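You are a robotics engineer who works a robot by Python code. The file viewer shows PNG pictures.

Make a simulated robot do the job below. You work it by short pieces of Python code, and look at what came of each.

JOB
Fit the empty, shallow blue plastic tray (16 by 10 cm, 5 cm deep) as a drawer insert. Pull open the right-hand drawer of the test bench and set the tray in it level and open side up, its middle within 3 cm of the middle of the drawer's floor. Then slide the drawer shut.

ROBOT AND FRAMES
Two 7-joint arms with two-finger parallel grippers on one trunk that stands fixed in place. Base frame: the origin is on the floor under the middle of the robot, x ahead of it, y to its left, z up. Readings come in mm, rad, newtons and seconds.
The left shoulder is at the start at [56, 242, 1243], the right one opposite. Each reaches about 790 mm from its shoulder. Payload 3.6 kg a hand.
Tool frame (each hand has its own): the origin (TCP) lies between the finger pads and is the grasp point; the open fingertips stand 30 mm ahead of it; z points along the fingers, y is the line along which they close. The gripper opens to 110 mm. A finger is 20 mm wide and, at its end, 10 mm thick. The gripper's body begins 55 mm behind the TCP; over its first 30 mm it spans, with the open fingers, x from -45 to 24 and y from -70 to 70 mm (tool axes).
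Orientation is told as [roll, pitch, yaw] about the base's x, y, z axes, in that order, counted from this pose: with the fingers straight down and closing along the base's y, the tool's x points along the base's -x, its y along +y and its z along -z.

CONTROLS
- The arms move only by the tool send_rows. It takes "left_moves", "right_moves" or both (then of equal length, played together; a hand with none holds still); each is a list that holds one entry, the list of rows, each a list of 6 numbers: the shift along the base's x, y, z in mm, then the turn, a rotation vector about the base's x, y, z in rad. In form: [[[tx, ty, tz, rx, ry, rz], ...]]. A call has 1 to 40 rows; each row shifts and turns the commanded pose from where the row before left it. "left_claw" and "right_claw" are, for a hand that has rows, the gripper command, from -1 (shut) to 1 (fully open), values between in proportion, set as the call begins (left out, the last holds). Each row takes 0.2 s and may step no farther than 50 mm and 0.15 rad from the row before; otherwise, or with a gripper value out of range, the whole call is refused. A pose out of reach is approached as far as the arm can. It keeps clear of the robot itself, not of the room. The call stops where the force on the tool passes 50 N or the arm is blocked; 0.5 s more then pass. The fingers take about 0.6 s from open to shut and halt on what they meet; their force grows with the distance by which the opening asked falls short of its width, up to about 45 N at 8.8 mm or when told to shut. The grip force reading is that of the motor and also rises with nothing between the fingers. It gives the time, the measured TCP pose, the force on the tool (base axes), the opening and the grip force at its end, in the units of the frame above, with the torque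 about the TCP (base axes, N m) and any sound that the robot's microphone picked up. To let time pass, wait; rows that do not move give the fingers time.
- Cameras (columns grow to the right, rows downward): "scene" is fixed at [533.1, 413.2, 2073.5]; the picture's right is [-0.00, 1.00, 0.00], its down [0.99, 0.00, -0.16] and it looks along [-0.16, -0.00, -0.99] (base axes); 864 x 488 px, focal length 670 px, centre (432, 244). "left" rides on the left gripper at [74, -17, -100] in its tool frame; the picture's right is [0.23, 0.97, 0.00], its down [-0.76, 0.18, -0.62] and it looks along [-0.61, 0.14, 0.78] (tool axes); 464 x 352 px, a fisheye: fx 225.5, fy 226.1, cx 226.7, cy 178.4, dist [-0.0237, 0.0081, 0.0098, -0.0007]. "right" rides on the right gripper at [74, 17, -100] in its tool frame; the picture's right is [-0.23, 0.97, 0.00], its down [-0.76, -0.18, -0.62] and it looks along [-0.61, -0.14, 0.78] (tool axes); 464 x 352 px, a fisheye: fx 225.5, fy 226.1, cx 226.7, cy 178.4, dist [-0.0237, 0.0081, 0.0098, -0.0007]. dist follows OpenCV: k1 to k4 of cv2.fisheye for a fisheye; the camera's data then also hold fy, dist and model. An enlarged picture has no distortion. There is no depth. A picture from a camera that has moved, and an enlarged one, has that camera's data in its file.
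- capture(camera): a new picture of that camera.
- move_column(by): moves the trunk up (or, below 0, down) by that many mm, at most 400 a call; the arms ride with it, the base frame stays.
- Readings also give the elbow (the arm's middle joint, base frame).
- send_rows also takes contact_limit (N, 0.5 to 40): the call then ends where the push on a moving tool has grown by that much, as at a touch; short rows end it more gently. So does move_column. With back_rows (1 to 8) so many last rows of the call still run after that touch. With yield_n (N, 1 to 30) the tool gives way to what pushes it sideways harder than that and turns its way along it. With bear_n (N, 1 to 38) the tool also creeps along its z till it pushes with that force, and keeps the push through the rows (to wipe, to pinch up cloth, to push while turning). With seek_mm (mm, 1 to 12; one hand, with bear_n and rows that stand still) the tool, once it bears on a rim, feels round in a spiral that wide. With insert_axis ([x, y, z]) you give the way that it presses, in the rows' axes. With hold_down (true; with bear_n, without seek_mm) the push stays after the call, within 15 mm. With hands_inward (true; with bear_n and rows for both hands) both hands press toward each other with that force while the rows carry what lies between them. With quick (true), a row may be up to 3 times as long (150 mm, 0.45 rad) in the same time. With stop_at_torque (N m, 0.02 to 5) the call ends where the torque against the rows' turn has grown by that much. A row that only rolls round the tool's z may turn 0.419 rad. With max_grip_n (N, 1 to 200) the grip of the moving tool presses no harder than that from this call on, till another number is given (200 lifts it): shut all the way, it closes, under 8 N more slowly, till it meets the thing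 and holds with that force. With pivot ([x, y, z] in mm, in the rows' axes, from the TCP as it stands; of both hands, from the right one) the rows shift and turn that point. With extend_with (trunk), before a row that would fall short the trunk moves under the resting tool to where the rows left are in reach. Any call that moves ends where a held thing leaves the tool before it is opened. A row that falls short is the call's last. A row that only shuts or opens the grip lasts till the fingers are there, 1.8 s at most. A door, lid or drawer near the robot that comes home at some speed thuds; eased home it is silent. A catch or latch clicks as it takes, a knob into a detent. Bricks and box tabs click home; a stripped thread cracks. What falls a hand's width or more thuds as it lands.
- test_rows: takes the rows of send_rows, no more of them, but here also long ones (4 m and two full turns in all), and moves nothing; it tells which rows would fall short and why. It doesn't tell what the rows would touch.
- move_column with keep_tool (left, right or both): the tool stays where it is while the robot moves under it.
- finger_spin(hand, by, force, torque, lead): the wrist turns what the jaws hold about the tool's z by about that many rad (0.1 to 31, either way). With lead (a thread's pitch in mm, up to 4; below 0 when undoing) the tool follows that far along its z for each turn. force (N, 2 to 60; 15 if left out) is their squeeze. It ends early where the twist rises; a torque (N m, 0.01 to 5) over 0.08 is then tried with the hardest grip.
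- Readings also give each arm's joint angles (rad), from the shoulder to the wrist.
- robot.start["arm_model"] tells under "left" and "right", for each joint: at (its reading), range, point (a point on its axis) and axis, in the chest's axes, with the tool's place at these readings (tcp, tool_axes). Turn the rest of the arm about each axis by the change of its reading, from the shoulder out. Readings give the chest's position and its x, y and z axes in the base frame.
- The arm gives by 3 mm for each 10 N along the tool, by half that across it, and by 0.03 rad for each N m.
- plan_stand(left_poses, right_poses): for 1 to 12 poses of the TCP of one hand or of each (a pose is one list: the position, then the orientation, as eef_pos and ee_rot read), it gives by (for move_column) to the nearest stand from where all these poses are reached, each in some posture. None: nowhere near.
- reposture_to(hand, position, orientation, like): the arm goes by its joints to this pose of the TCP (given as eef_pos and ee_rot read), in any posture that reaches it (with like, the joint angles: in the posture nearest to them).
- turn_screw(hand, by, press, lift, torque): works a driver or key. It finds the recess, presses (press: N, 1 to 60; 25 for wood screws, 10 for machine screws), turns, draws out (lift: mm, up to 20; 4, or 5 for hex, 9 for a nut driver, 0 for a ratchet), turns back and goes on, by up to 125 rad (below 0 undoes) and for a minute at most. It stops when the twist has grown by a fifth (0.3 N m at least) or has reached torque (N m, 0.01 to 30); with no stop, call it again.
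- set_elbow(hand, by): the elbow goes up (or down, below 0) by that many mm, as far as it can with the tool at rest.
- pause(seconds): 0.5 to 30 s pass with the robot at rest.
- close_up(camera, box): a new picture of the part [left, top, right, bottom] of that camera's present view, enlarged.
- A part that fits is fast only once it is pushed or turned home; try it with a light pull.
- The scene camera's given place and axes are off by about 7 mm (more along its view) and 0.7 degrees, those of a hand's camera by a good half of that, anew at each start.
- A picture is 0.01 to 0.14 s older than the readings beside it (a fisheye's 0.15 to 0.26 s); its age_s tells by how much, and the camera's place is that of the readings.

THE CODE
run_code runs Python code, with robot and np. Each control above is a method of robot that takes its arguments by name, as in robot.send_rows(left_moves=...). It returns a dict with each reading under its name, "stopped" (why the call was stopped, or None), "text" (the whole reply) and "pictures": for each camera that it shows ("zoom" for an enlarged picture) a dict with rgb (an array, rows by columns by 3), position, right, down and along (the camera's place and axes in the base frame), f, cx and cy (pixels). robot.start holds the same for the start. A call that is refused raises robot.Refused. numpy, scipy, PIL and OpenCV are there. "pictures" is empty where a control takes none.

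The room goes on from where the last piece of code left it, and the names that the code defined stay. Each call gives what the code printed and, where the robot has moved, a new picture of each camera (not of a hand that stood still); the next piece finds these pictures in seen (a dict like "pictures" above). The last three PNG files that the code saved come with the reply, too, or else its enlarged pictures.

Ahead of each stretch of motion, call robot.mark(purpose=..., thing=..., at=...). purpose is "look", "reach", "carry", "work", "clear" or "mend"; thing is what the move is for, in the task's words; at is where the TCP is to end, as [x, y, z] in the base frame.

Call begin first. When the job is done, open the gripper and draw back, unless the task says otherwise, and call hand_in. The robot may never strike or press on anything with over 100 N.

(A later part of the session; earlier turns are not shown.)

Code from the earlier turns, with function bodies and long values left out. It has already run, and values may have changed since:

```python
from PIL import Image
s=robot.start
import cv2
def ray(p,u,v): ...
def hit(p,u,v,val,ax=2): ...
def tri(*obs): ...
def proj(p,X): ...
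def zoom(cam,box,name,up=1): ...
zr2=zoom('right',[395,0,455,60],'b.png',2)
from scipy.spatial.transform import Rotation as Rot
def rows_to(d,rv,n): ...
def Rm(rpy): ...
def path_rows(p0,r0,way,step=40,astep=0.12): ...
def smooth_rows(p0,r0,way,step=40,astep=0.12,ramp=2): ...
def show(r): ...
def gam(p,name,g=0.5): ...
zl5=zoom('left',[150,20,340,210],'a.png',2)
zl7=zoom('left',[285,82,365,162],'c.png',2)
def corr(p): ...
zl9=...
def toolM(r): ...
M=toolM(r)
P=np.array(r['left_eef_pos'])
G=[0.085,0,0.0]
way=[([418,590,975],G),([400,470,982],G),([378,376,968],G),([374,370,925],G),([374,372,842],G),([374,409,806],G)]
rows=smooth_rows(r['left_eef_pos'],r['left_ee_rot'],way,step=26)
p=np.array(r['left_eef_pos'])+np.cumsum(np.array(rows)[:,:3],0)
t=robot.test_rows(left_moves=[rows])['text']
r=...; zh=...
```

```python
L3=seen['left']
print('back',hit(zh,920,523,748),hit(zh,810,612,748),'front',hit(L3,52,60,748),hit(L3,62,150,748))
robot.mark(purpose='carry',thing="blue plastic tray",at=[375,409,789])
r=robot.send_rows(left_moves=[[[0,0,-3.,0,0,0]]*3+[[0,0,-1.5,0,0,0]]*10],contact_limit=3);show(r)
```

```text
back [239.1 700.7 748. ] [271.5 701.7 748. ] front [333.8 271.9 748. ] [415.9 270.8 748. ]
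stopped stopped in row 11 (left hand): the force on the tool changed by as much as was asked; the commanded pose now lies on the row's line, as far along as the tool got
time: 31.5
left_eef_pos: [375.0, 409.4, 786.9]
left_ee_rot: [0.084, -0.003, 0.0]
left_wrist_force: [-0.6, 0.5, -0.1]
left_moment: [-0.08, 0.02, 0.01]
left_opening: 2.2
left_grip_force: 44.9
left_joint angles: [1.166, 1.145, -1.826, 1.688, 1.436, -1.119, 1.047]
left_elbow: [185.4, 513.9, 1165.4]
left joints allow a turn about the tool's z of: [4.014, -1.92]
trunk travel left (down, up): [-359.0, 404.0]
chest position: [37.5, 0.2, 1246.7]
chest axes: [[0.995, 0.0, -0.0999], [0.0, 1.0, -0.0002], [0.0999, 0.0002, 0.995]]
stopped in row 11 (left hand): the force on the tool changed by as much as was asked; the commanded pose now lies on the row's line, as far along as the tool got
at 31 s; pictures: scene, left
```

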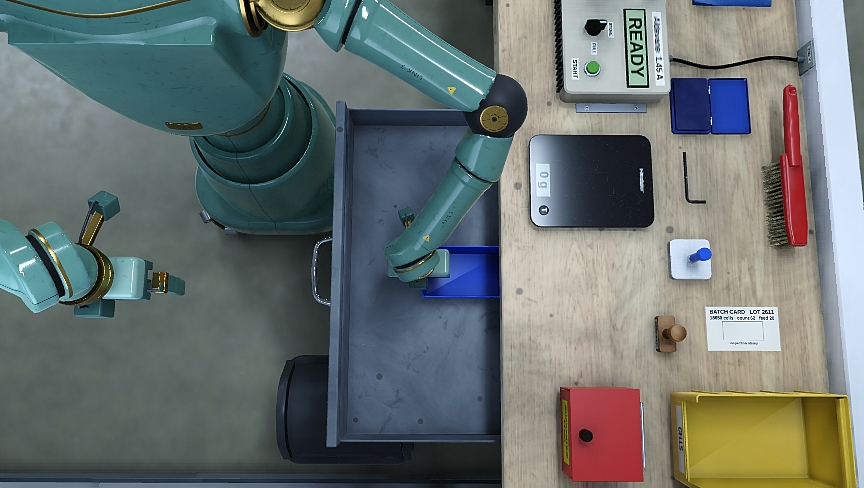

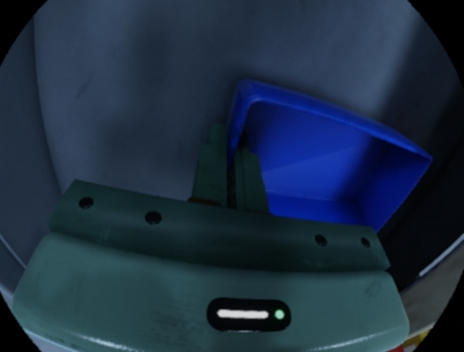

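```python
way=[([375,403,850],[0.085,0,0]),([374,335,935],[0.45,0,0]),([373,200,922],[0.98,0,0]),([372,153,868],[1.24,0,0]),([372,153,806],[1.40,0,0])]
rows=smooth_rows(r['left_eef_pos'],r['left_ee_rot'],way,step=30,astep=0.11)
t=robot.test_rows(left_moves=[rows])['text'];print(len(rows),t)
p=np.array(r['left_eef_pos'],float);R_=Rm(r['left_ee_rot'])
pts=np.array([[0,y,z] for y,z in[(-32,30),(-22,30),(22,30),(32,30),(-42,0),(-42,-30),(-70,-55),(-85,-85),(-85,-115)]])
def dbox(q,y0,y1,z0,z1): return np.hypot(np.maximum(0,np.maximum(y0-q[:,1],q[:,1]-y1)),np.maximum(0,np.maximum(z0-q[:,2],q[:,2]-z1))).min()
for w in rows:
    p=p+w[:3];R_=Rot.from_rotvec(w[3:])*R_;M=R_.as_matrix()@np.diag([-1,1,-1]);q=p+pts@M.T
    print(p,round(dbox(q,234,268,741,856)),round(dbox(q,192,234,792,805)))
print(robot.test_rows(left_moves=[rows+rows_to([0,38.6,-6.3],[0,0,0],2)+rows_to([0,365,0],[0,0,0],12)])['text'])
```

```text
18 every row is in reach
[375.  409.2 796.9] 53 109
[375.  407.9 816.4] 61 116
[375.  404.1 843.6] 72 130
[374.9 396.6 870.4] 77 135
[374.7 380.5 899.4] 79 135
[374.3 359.5 923.5] 74 132
[374.  337.5 934.8] 66 125
[373.8 314.5 934.6] 50 111
[373.6 287.5 933.2] 36 97
[373.5 258.7 930.8] 31 85
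[373.3 230.6 927.5] 28 79
[373.1 205.6 923.2] 33 75
[372.7 182.3 912.7] 43 65
[372.2 160.3 888.9] 55 46
[372. 153. 863.] 49 27
[372.  153.  836.1] 44 15
[372.  153.  816.3] 45 14
[372. 153. 806.] 46 18
every row is in reach
at 31 s; pictures: scene
```

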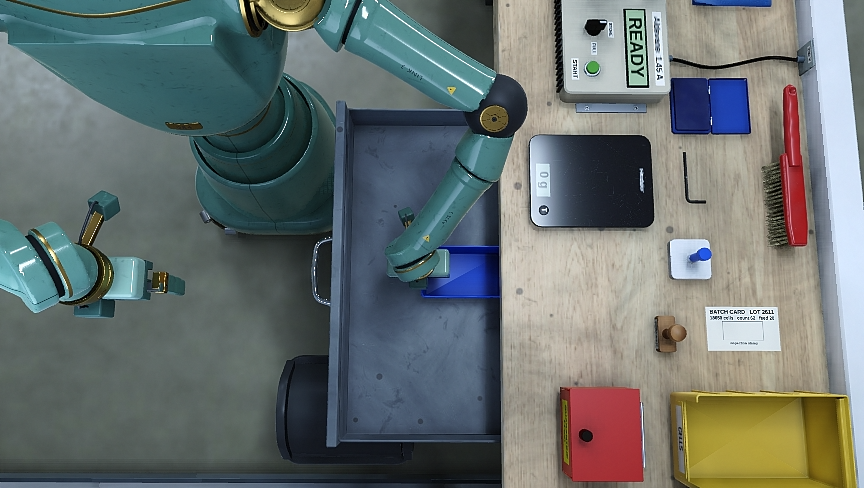

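```python
robot.mark(purpose='clear',thing="blue plastic tray",at=[374,337,935])
r=robot.send_rows(left_moves=[[[0]*6]],left_claw=-0.2);print(r['left_opening'],r['left_eef_pos'])
if r['left_opening']>35:
    r=robot.send_rows(left_moves=[smooth_rows(r['left_eef_pos'],r['left_ee_rot'],way[:2],step=30,astep=0.11)]);show(r)
    L4=robot.capture(camera='left')['pictures']['left']
    Image.fromarray((255*(L4['rgb']/255.)**0.6).astype(np.uint8)).resize((1392,1056),Image.LANCZOS).save('a.png')
    if r['stopped'] is None:
        rows=smooth_rows(*way[1],way[2:],step=28,astep=0.10)
        t=robot.test_rows(left_moves=[rows])['text'];print(t)
        if t.startswith('every'):
            robot.mark(purpose='reach',thing="right-hand drawer's handle",at=[372,191.6,800])
            r=robot.send_rows(left_moves=[rows]);show(r)
            zs5=zoom('scene',[310,85,520,460],'b.png',2);gam(zs5,'b.png',0.7)
```

```text
43.9 [374.9, 409.7, 786.9]
stopped None
time: 34.3
left_eef_pos: [375.3, 335.6, 934.9]
left_ee_rot: [0.453, 0.006, -0.004]
left_wrist_force: [-0.5, 0.4, -0.2]
left_moment: [0.01, -0.01, 0.01]
left_opening: 43.9
left_grip_force: 0.1
left_joint angles: [1.511, 1.005, -1.871, 2.108, 1.784, -2.056, 1.874]
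left_elbow: [245.6, 488.9, 1206.0]
left joints allow a turn about the tool's z of: [4.887, -1.047]
trunk travel left (down, up): [-359.0, 404.0]
chest position: [37.4, 0.2, 1246.7]
chest axes: [[0.995, 0.0, -0.0998], [-0.0001, 1.0, -0.0002], [0.0998, 0.0003, 0.995]]
every row is in reach
stopped None
time: 37.5
left_eef_pos: [371.5, 152.2, 804.9]
left_ee_rot: [1.406, 0.0, -0.003]
left_wrist_force: [0.3, -0.3, -0.2]
left_moment: [0.03, -0.02, 0.0]
left_opening: 43.9
left_grip_force: 0.0
left_joint angles: [1.072, -0.335, -2.58, 0.681, 2.557, -2.719, 2.496]
left_elbow: [283.0, 123.6, 1059.9]
left joints allow a turn about the tool's z of: [5.585, -0.349]
trunk travel left (down, up): [-359.0, 404.0]
chest position: [37.4, -0.2, 1247.3]
chest axes: [[0.995, 0.0, -0.0995], [0.0, 1.0, 0.0001], [0.0995, -0.0001, 0.995]]
at 37 s; pictures: scene, left, a.png, b.png
```

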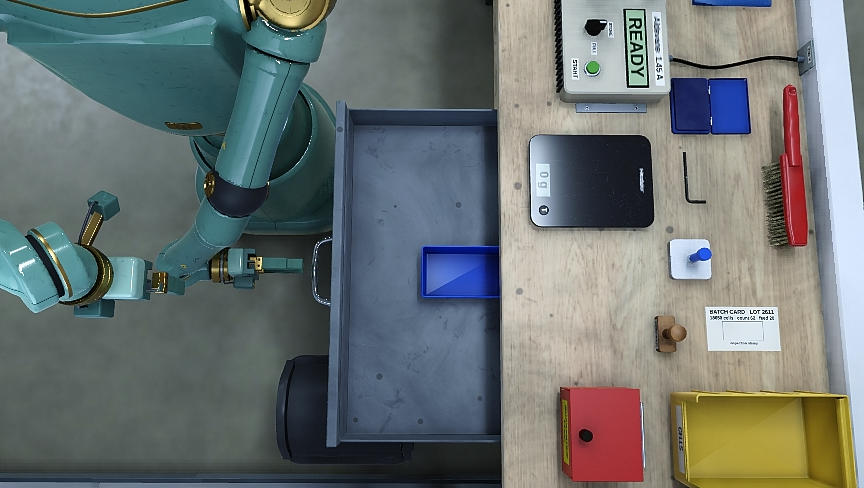

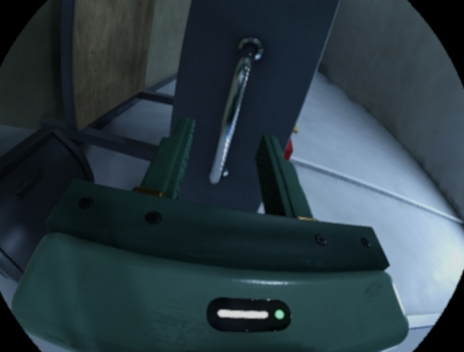

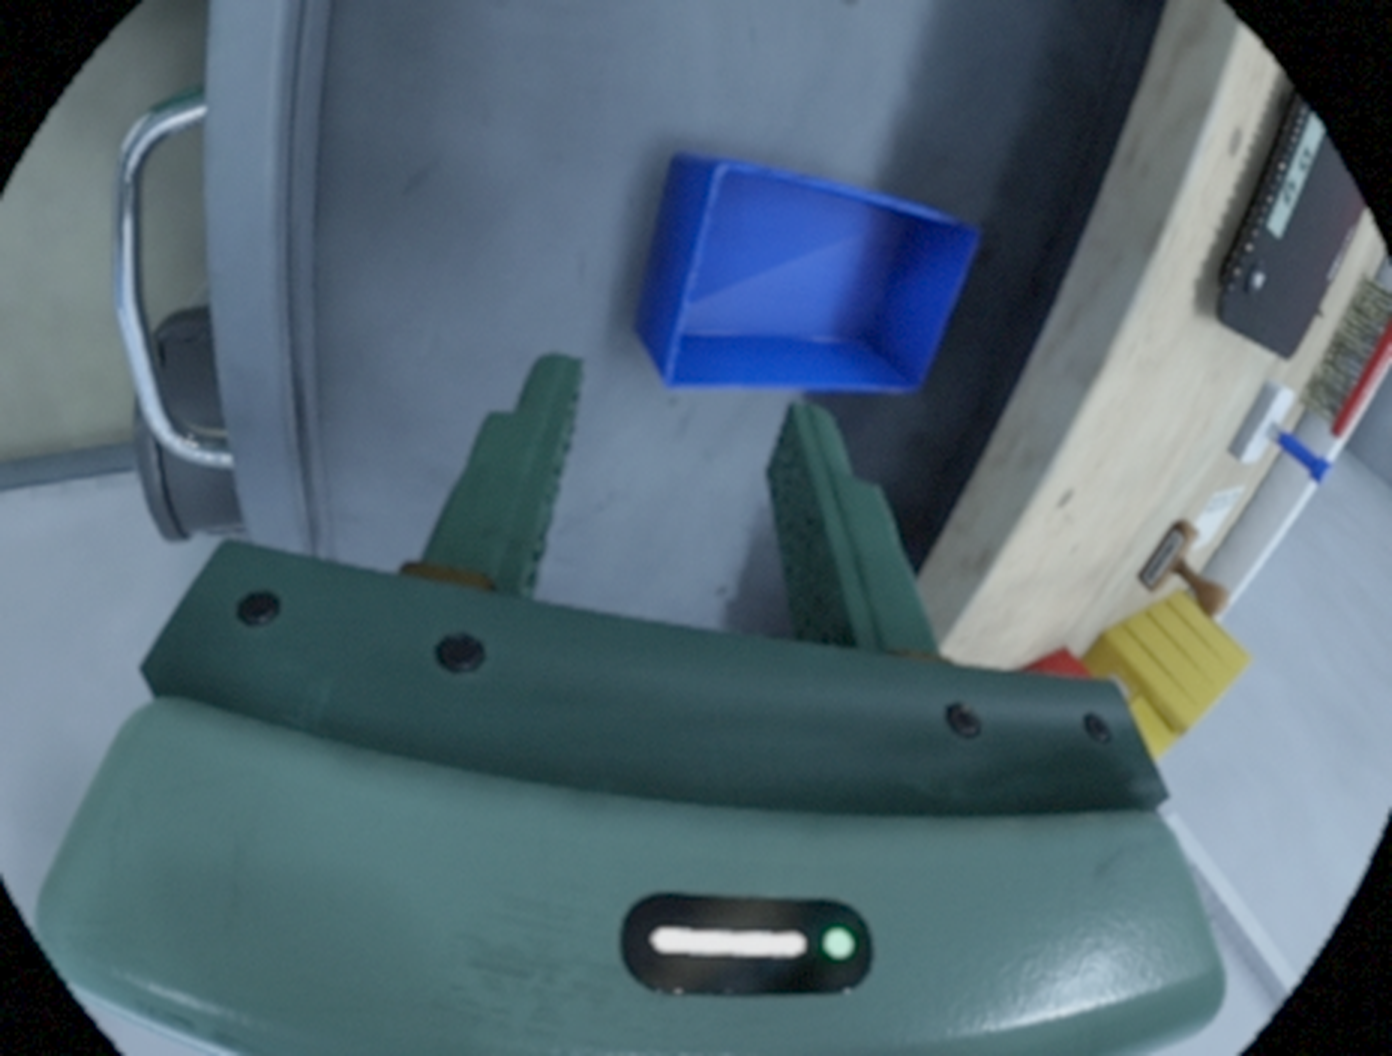

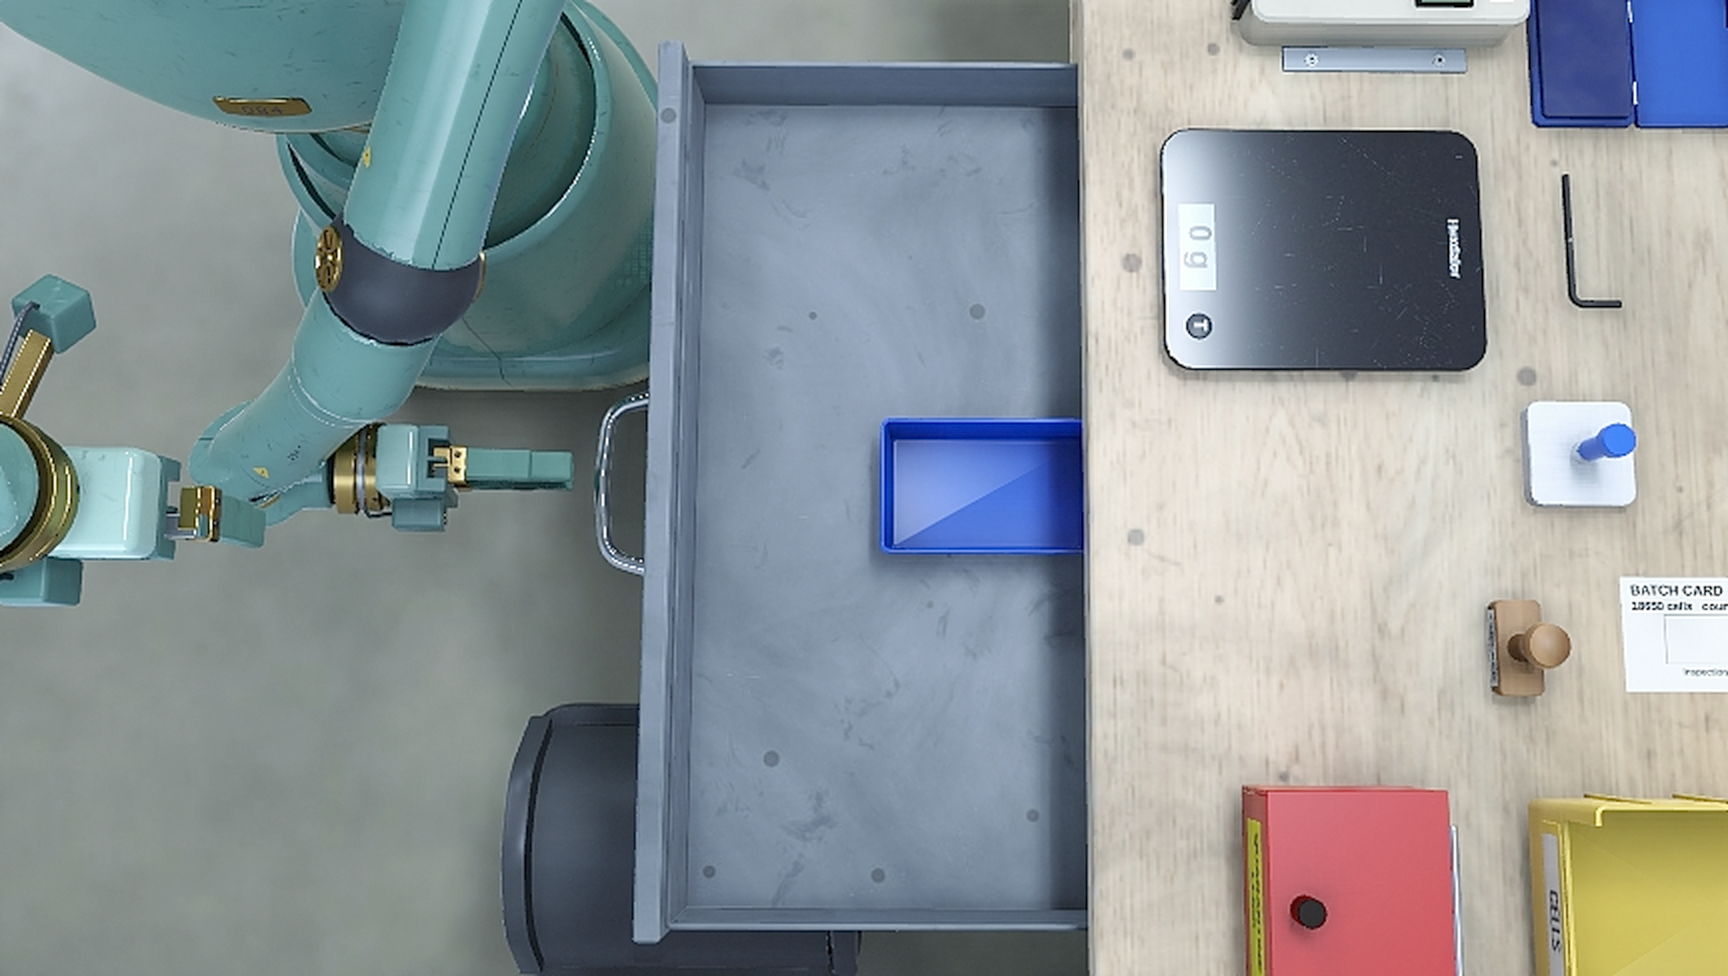

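```python
c=corr(zs5)
a=hit(c,950,105,746);b=hit(c,950,909,746);t1=hit(c,950,419,796);t2=hit(c,950,554,796)
print('x mid floor',(a[0]+b[0])/2,'tray',(t1[0]+t2[0])/2)
print('front inner',hit(c,699,490,746),'tray near',hit(c,880,490,796))
T=np.array([hit(L4,u/3,v/3,796) for u,v in[(716,162),(978,232),(918,388),(668,386)]]);print(T,T.mean(0))
print('front',hit(L4,316/3,250/3,746),'back',hit(zl5,590,250,746),hit(zh,810,612,746))
yb=(hit(zl5,590,250,746)[1]+hit(zh,810,612,746)[1])/2
off=np.array([(t1[0]+t2[0]-a[0]-b[0])/2,T.mean(0)[1]-(yb+hit(L4,316/3,250/3,746)[1])/2]);print('offset',off)
if np.linalg.norm(off)<15:
    robot.mark(purpose='reach',thing="right-hand drawer's handle",at=[372,191.6,800])
    r=robot.send_rows(left_moves=[smooth_rows(r['left_eef_pos'],r['left_ee_rot'],[([372,191,800],[1.403,0,0])],step=18)]);print(r['left_eef_pos'],r['left_wrist_force'])
    r=robot.send_rows(left_moves=[[[0]*6]],left_claw=-1);show(r)
```

```text
x mid floor 378.2247600740057 tray 379.1754424346183
front inner [377.3 268.4 746. ] tray near [382.3 407.7 796. ]
[[327.8 407.8 796. ]
 [328.8 565.8 796. ]
 [423.4 567.7 796. ]
 [424.3 411.4 796. ]] [376.1 488.2 796. ]
front [380.8 268.3 746. ] back [325.8 713.4 746. ] [271.1 705.8 746. ]
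offset [ 1.  -0.8]
[372.2, 193.8, 800.8] [0.3, -0.9, -0.7]
stopped None
time: 39.5
left_eef_pos: [372.6, 192.9, 800.7]
left_ee_rot: [1.403, 0.008, 0.007]
left_wrist_force: [-1.5, -0.1, -2.0]
left_mean force: [-0.54, -0.09, -1.22]
left_moment: [-0.03, 0.1, -0.07]
left_opening: 11.1
left_grip_force: 45.1
left_joint angles: [1.119, -0.208, -2.52, 0.852, 2.475, -2.683, 2.534]
left_elbow: [299.5, 159.7, 1068.0]
left joints allow a turn about the tool's z of: [5.585, -0.524]
trunk travel left (down, up): [-359.0, 404.0]
chest position: [37.7, -0.2, 1245.6]
chest axes: [[0.9949, 0.0, -0.1005], [0.0, 1.0, -0.0001], [0.1005, 0.0001, 0.9949]]
at 40 s; pictures: scene, left
```

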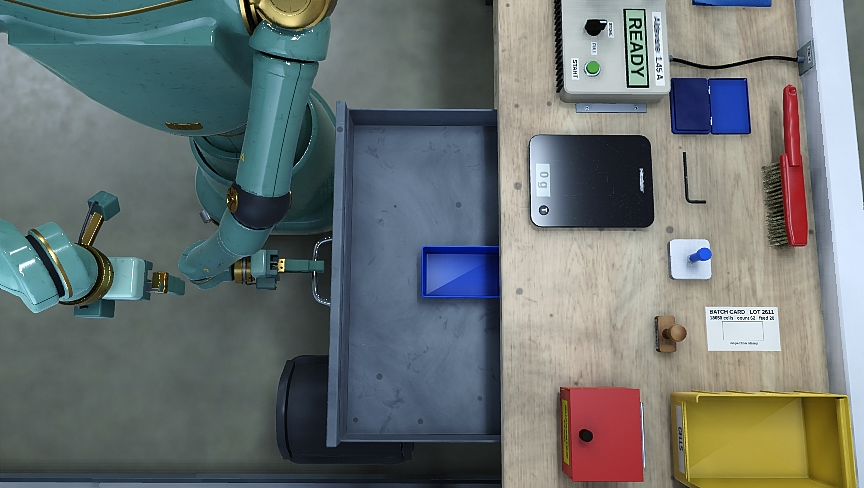

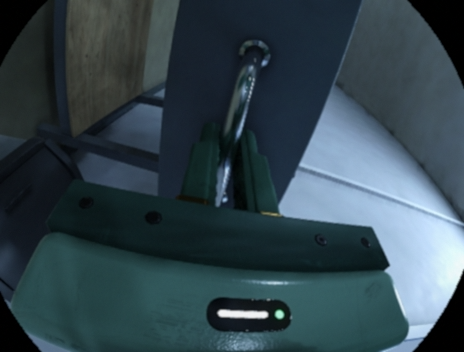

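```python
st=[3,6,10,14]+[18]*16+[13,9]
print(sum(st))
rows=[[0,float(d),0,0,0,0] for d in st]
t=robot.test_rows(left_moves=[rows+[[0,28.,0,0,0,0]]])['text'];print(t)
if t.startswith('every'):
    robot.mark(purpose='work',thing="right-hand drawer",at=[373,557.5,800])
    r=robot.send_rows(left_moves=[rows],yield_n=8);show(r)
    if r['stopped'] is None:
        r=robot.send_rows(left_moves=[[[0,4.,0,0,0,0]]*4+[[0,2.,0,0,0,0]]*7],contact_limit=12);show(r)
```

```text
343
every row is in reach
stopped None
time: 44.4
left_eef_pos: [372.5, 533.9, 800.2]
left_ee_rot: [1.39, 0.009, -0.006]
left_wrist_force: [-3.7, -2.1, -0.3]
left_moment: [-0.27, 0.28, -0.3]
left_opening: 11.1
left_grip_force: 44.8
left_joint angles: [1.211, 0.611, -2.473, 1.211, 1.466, -2.059, 2.019]
left_elbow: [285.8, 405.1, 1104.3]
left joints allow a turn about the tool's z of: [4.887, -0.873]
trunk travel left (down, up): [-359.0, 404.0]
chest position: [37.6, -0.0, 1245.7]
chest axes: [[0.995, 0.0, -0.1004], [0.0, 1.0, -0.0004], [0.1004, 0.0003, 0.995]]
stopped stopped in row 10 (left hand): the force on the tool changed by as much as was asked; the commanded pose now lies on the row's line, as far along as the tool got
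time: 46.9
left_eef_pos: [371.8, 553.7, 800.7]
left_ee_rot: [1.392, 0.009, -0.001]
left_wrist_force: [-1.5, -3.4, 0.0]
left_moment: [-0.06, 0.0, -0.16]
left_opening: 11.1
left_grip_force: 45.4
left_joint angles: [1.093, 0.723, -2.208, 1.178, 1.286, -2.124, 1.93]
left_elbow: [252.2, 429.1, 1093.2]
left joints allow a turn about the tool's z of: [4.887, -1.047]
trunk travel left (down, up): [-359.0, 405.0]
chest position: [36.1, 0.3, 1245.3]
chest axes: [[0.9949, 0.0, -0.1008], [-0.0001, 1.0, -0.0001], [0.1008, 0.0001, 0.9949]]
heard: click
stopped in row 10 (left hand): the force on the tool changed by as much as was asked; the commanded pose now lies on the row's line, as far along as the tool got
at 47 s; pictures: scene, left
```

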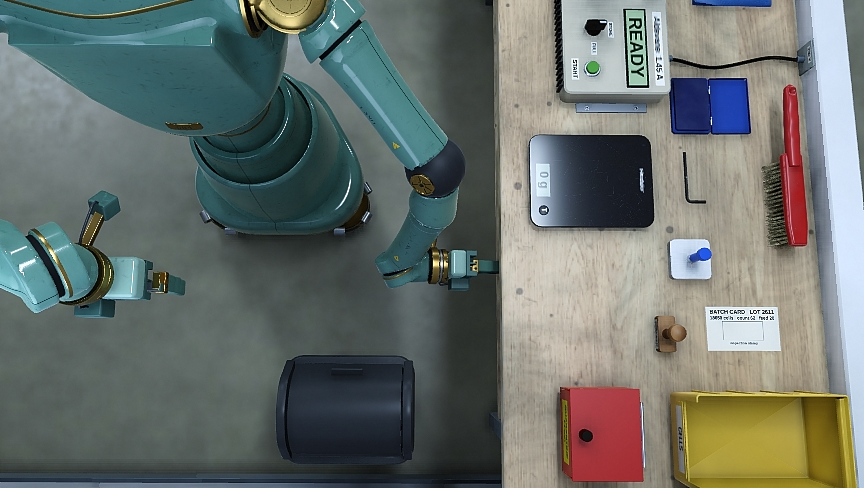

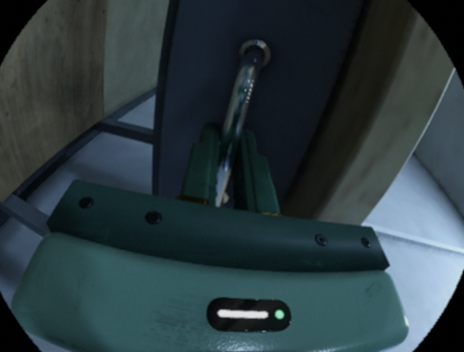

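```python
zr5=zoom('right',[395,0,455,60],'a.png',2)
print(zr5['position'],zr2['position'],zr5['f'],zr2['f'],zr5['cx'],zr2['cx'])
g0=cv2.cvtColor(zr2['rgb'],cv2.COLOR_RGB2GRAY);g1=cv2.cvtColor(zr5['rgb'],cv2.COLOR_RGB2GRAY)
for name,(u,v),val,ax in [('base1',(780,285),599,1),('base2',(540,725),599,1),('bar',(490,700),570,1),('knot',(809,638),900,2),('shelf',(470,387),200,2)]:
    T=g0[v-40:v+40,u-40:u+40];m=cv2.matchTemplate(g1,T,cv2.TM_CCOEFF_NORMED);_,sc,_,(x,y)=cv2.minMaxLoc(m)
    X0=hit(zr2,u,v,val,ax);X1=hit(zr5,x+40,y+40,X0[2])
    print(name,round(sc,2),x+40-u,y+40-v,X1-X0)
zl10=zoom('left',[110,0,400,220],'b.png',2);gam(zl10,'b.png',0.55)
```

```text
[ 375.5   46.  1306.1] [ 375.7   45.3 1304.2] 667.4 667.4 -503.6 -503.6
base1 0.7 -232 439 [126.4   0.1   0. ]
base2 0.98 -1 2 [0.4 1.8 0. ]
bar 0.99 -1 2 [0.3 1.7 0. ]
knot 0.83 -207 -198 [ -75.3 -114.3    0. ]
shelf 0.69 97 -341 [-166.6  -25.6    0. ]
at 47 s; pictures: a.png, b.png
```

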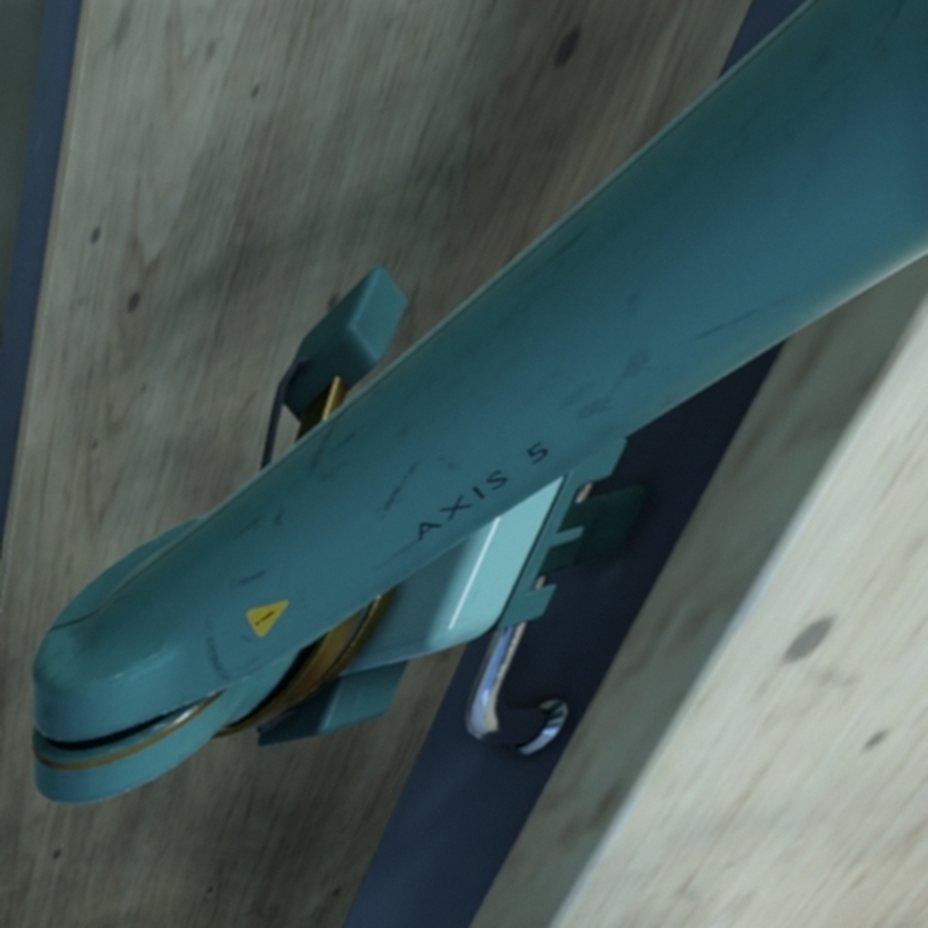

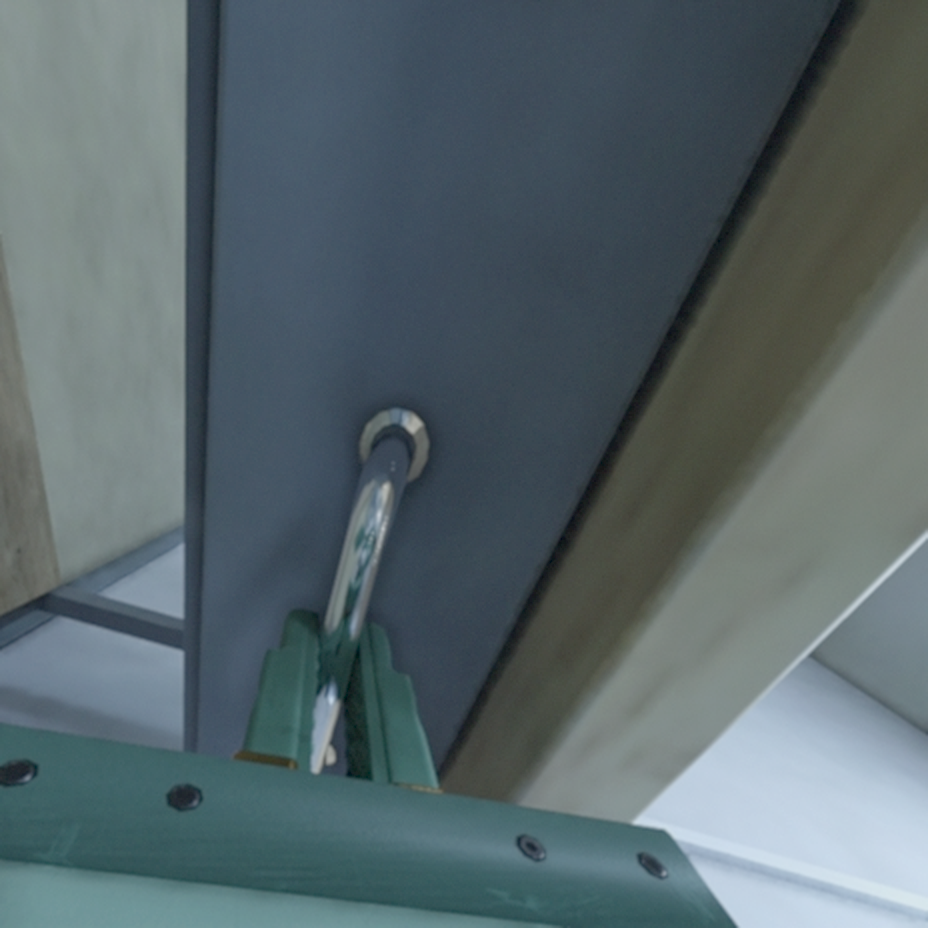

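```python
robot.mark(purpose='clear',thing="right-hand drawer's handle",at=[372,410,822])
r=robot.send_rows(left_moves=[[[0]*6]],left_claw=-0.2);print(r['left_opening'])
if r['left_opening']>35:
    r=robot.send_rows(left_moves=[[[0,-d,d*0.15,0,0,0] for d in (10.,20.,25.,25.)]])
    r=robot.send_rows(left_moves=[[[0,-d,d*0.15,0,0,0] for d in (22.,20.,14.,8.)]],left_claw=1);show(r)
zr6=zoom('right',[395,0,455,60],'a.png',2)
Image.fromarray(np.hstack([zr2['rgb'],zr6['rgb']])).save('a.png')
Sf=robot.capture(camera='scene')['pictures']['scene']
Image.fromarray(np.hstack([s['pictures']['scene']['rgb'][:,480:],Sf['rgb'][:,480:]])).save('b.png')
```

```text
44.0
stopped None
time: 50.5
left_eef_pos: [371.6, 412.0, 823.4]
left_ee_rot: [1.397, 0.005, 0.002]
left_wrist_force: [-0.1, -0.4, 0.3]
left_moment: [0.0, 0.0, -0.03]
left_opening: 109.8
left_grip_force: 0.1
left_joint angles: [1.197, 0.494, -2.281, 1.381, 1.934, -2.669, 2.501]
left_elbow: [298.4, 367.3, 1094.7]
left joints allow a turn about the tool's z of: [5.585, -0.524]
trunk travel left (down, up): [-358.0, 405.0]
chest position: [36.4, 0.4, 1244.2]
chest axes: [[0.9949, 0.0, -0.1007], [0.0, 1.0, -0.0002], [0.1007, 0.0002, 0.9949]]
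at 50 s; pictures: scene, left, a.png, b.png
```

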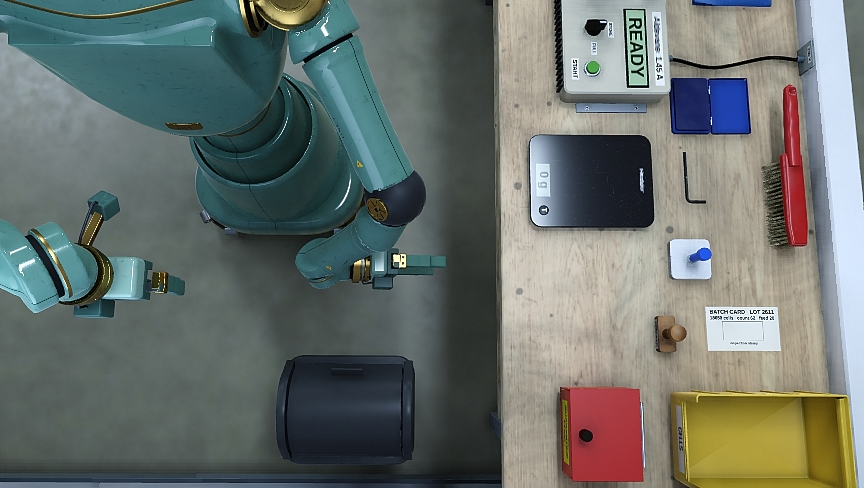

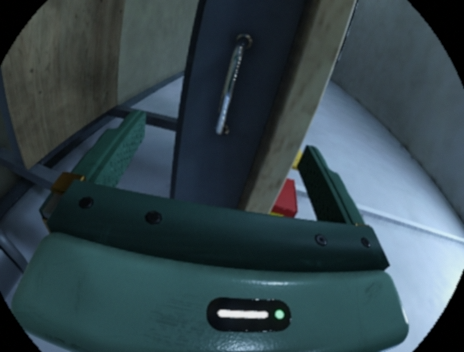

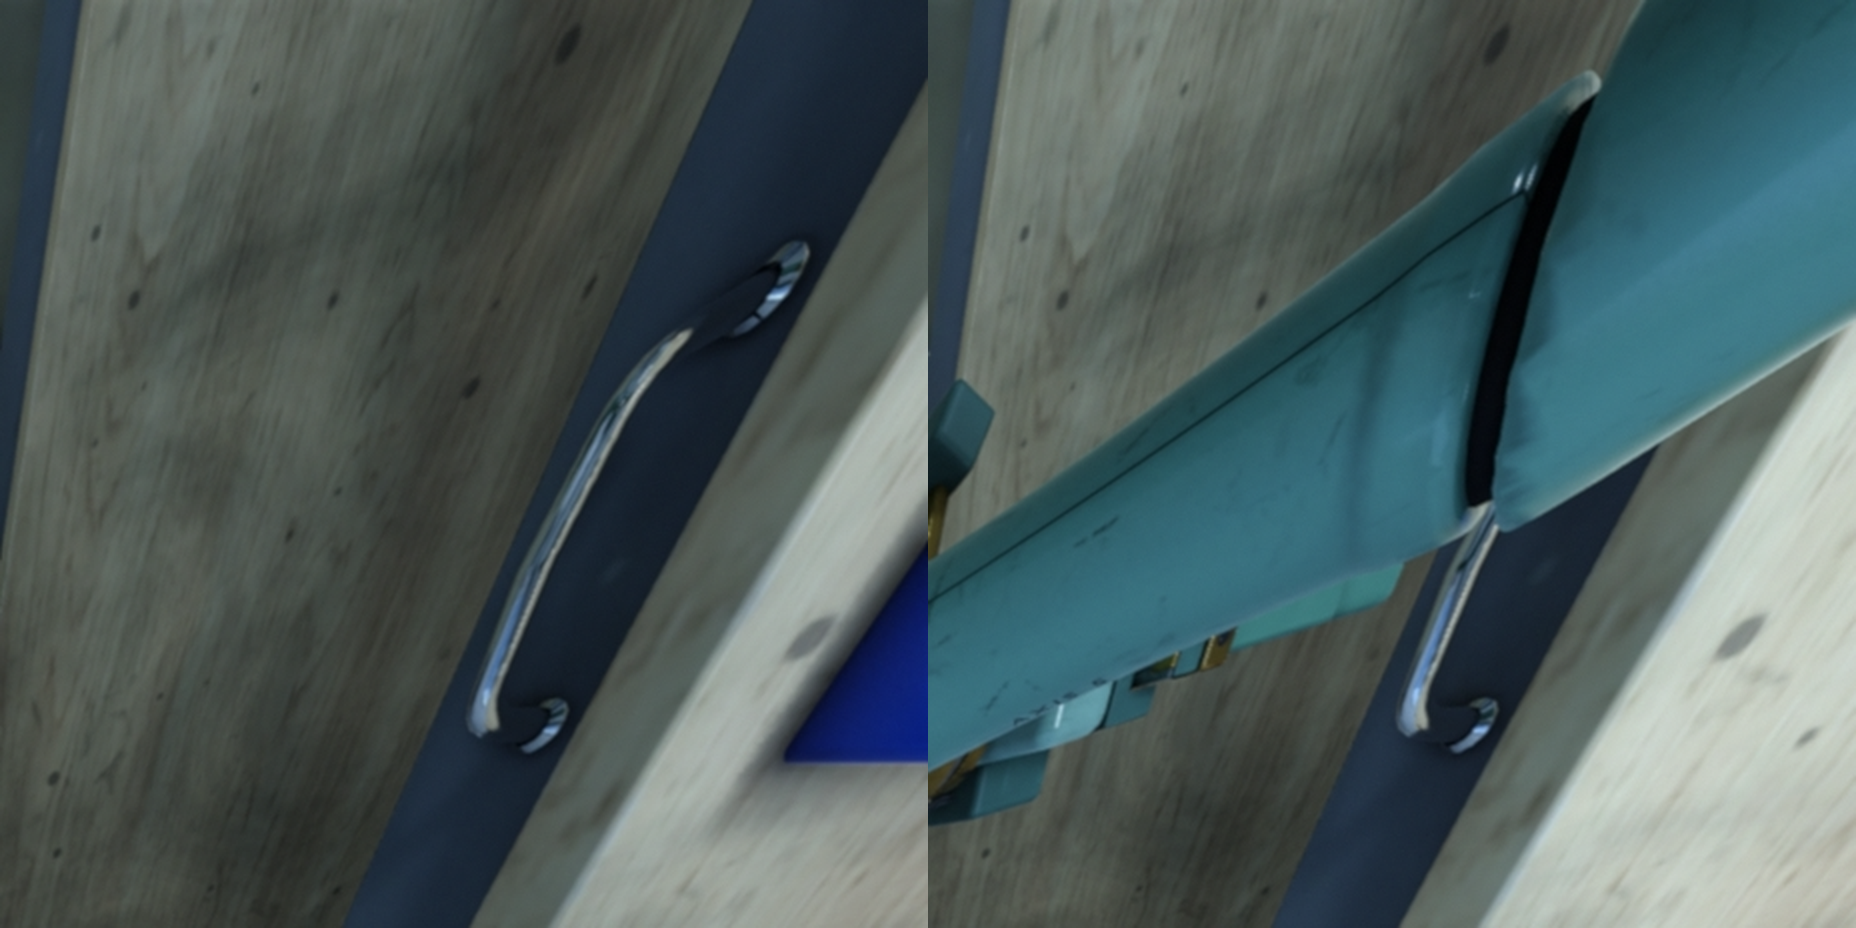

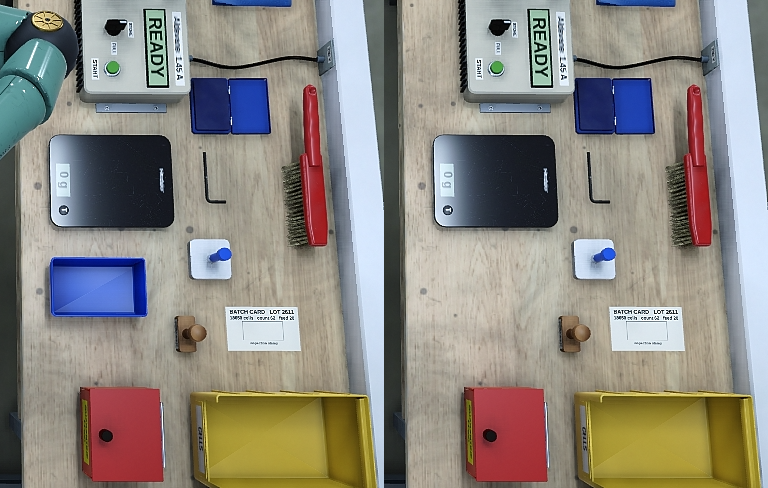

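Request:
hand_in()

```text
Handed in.
```

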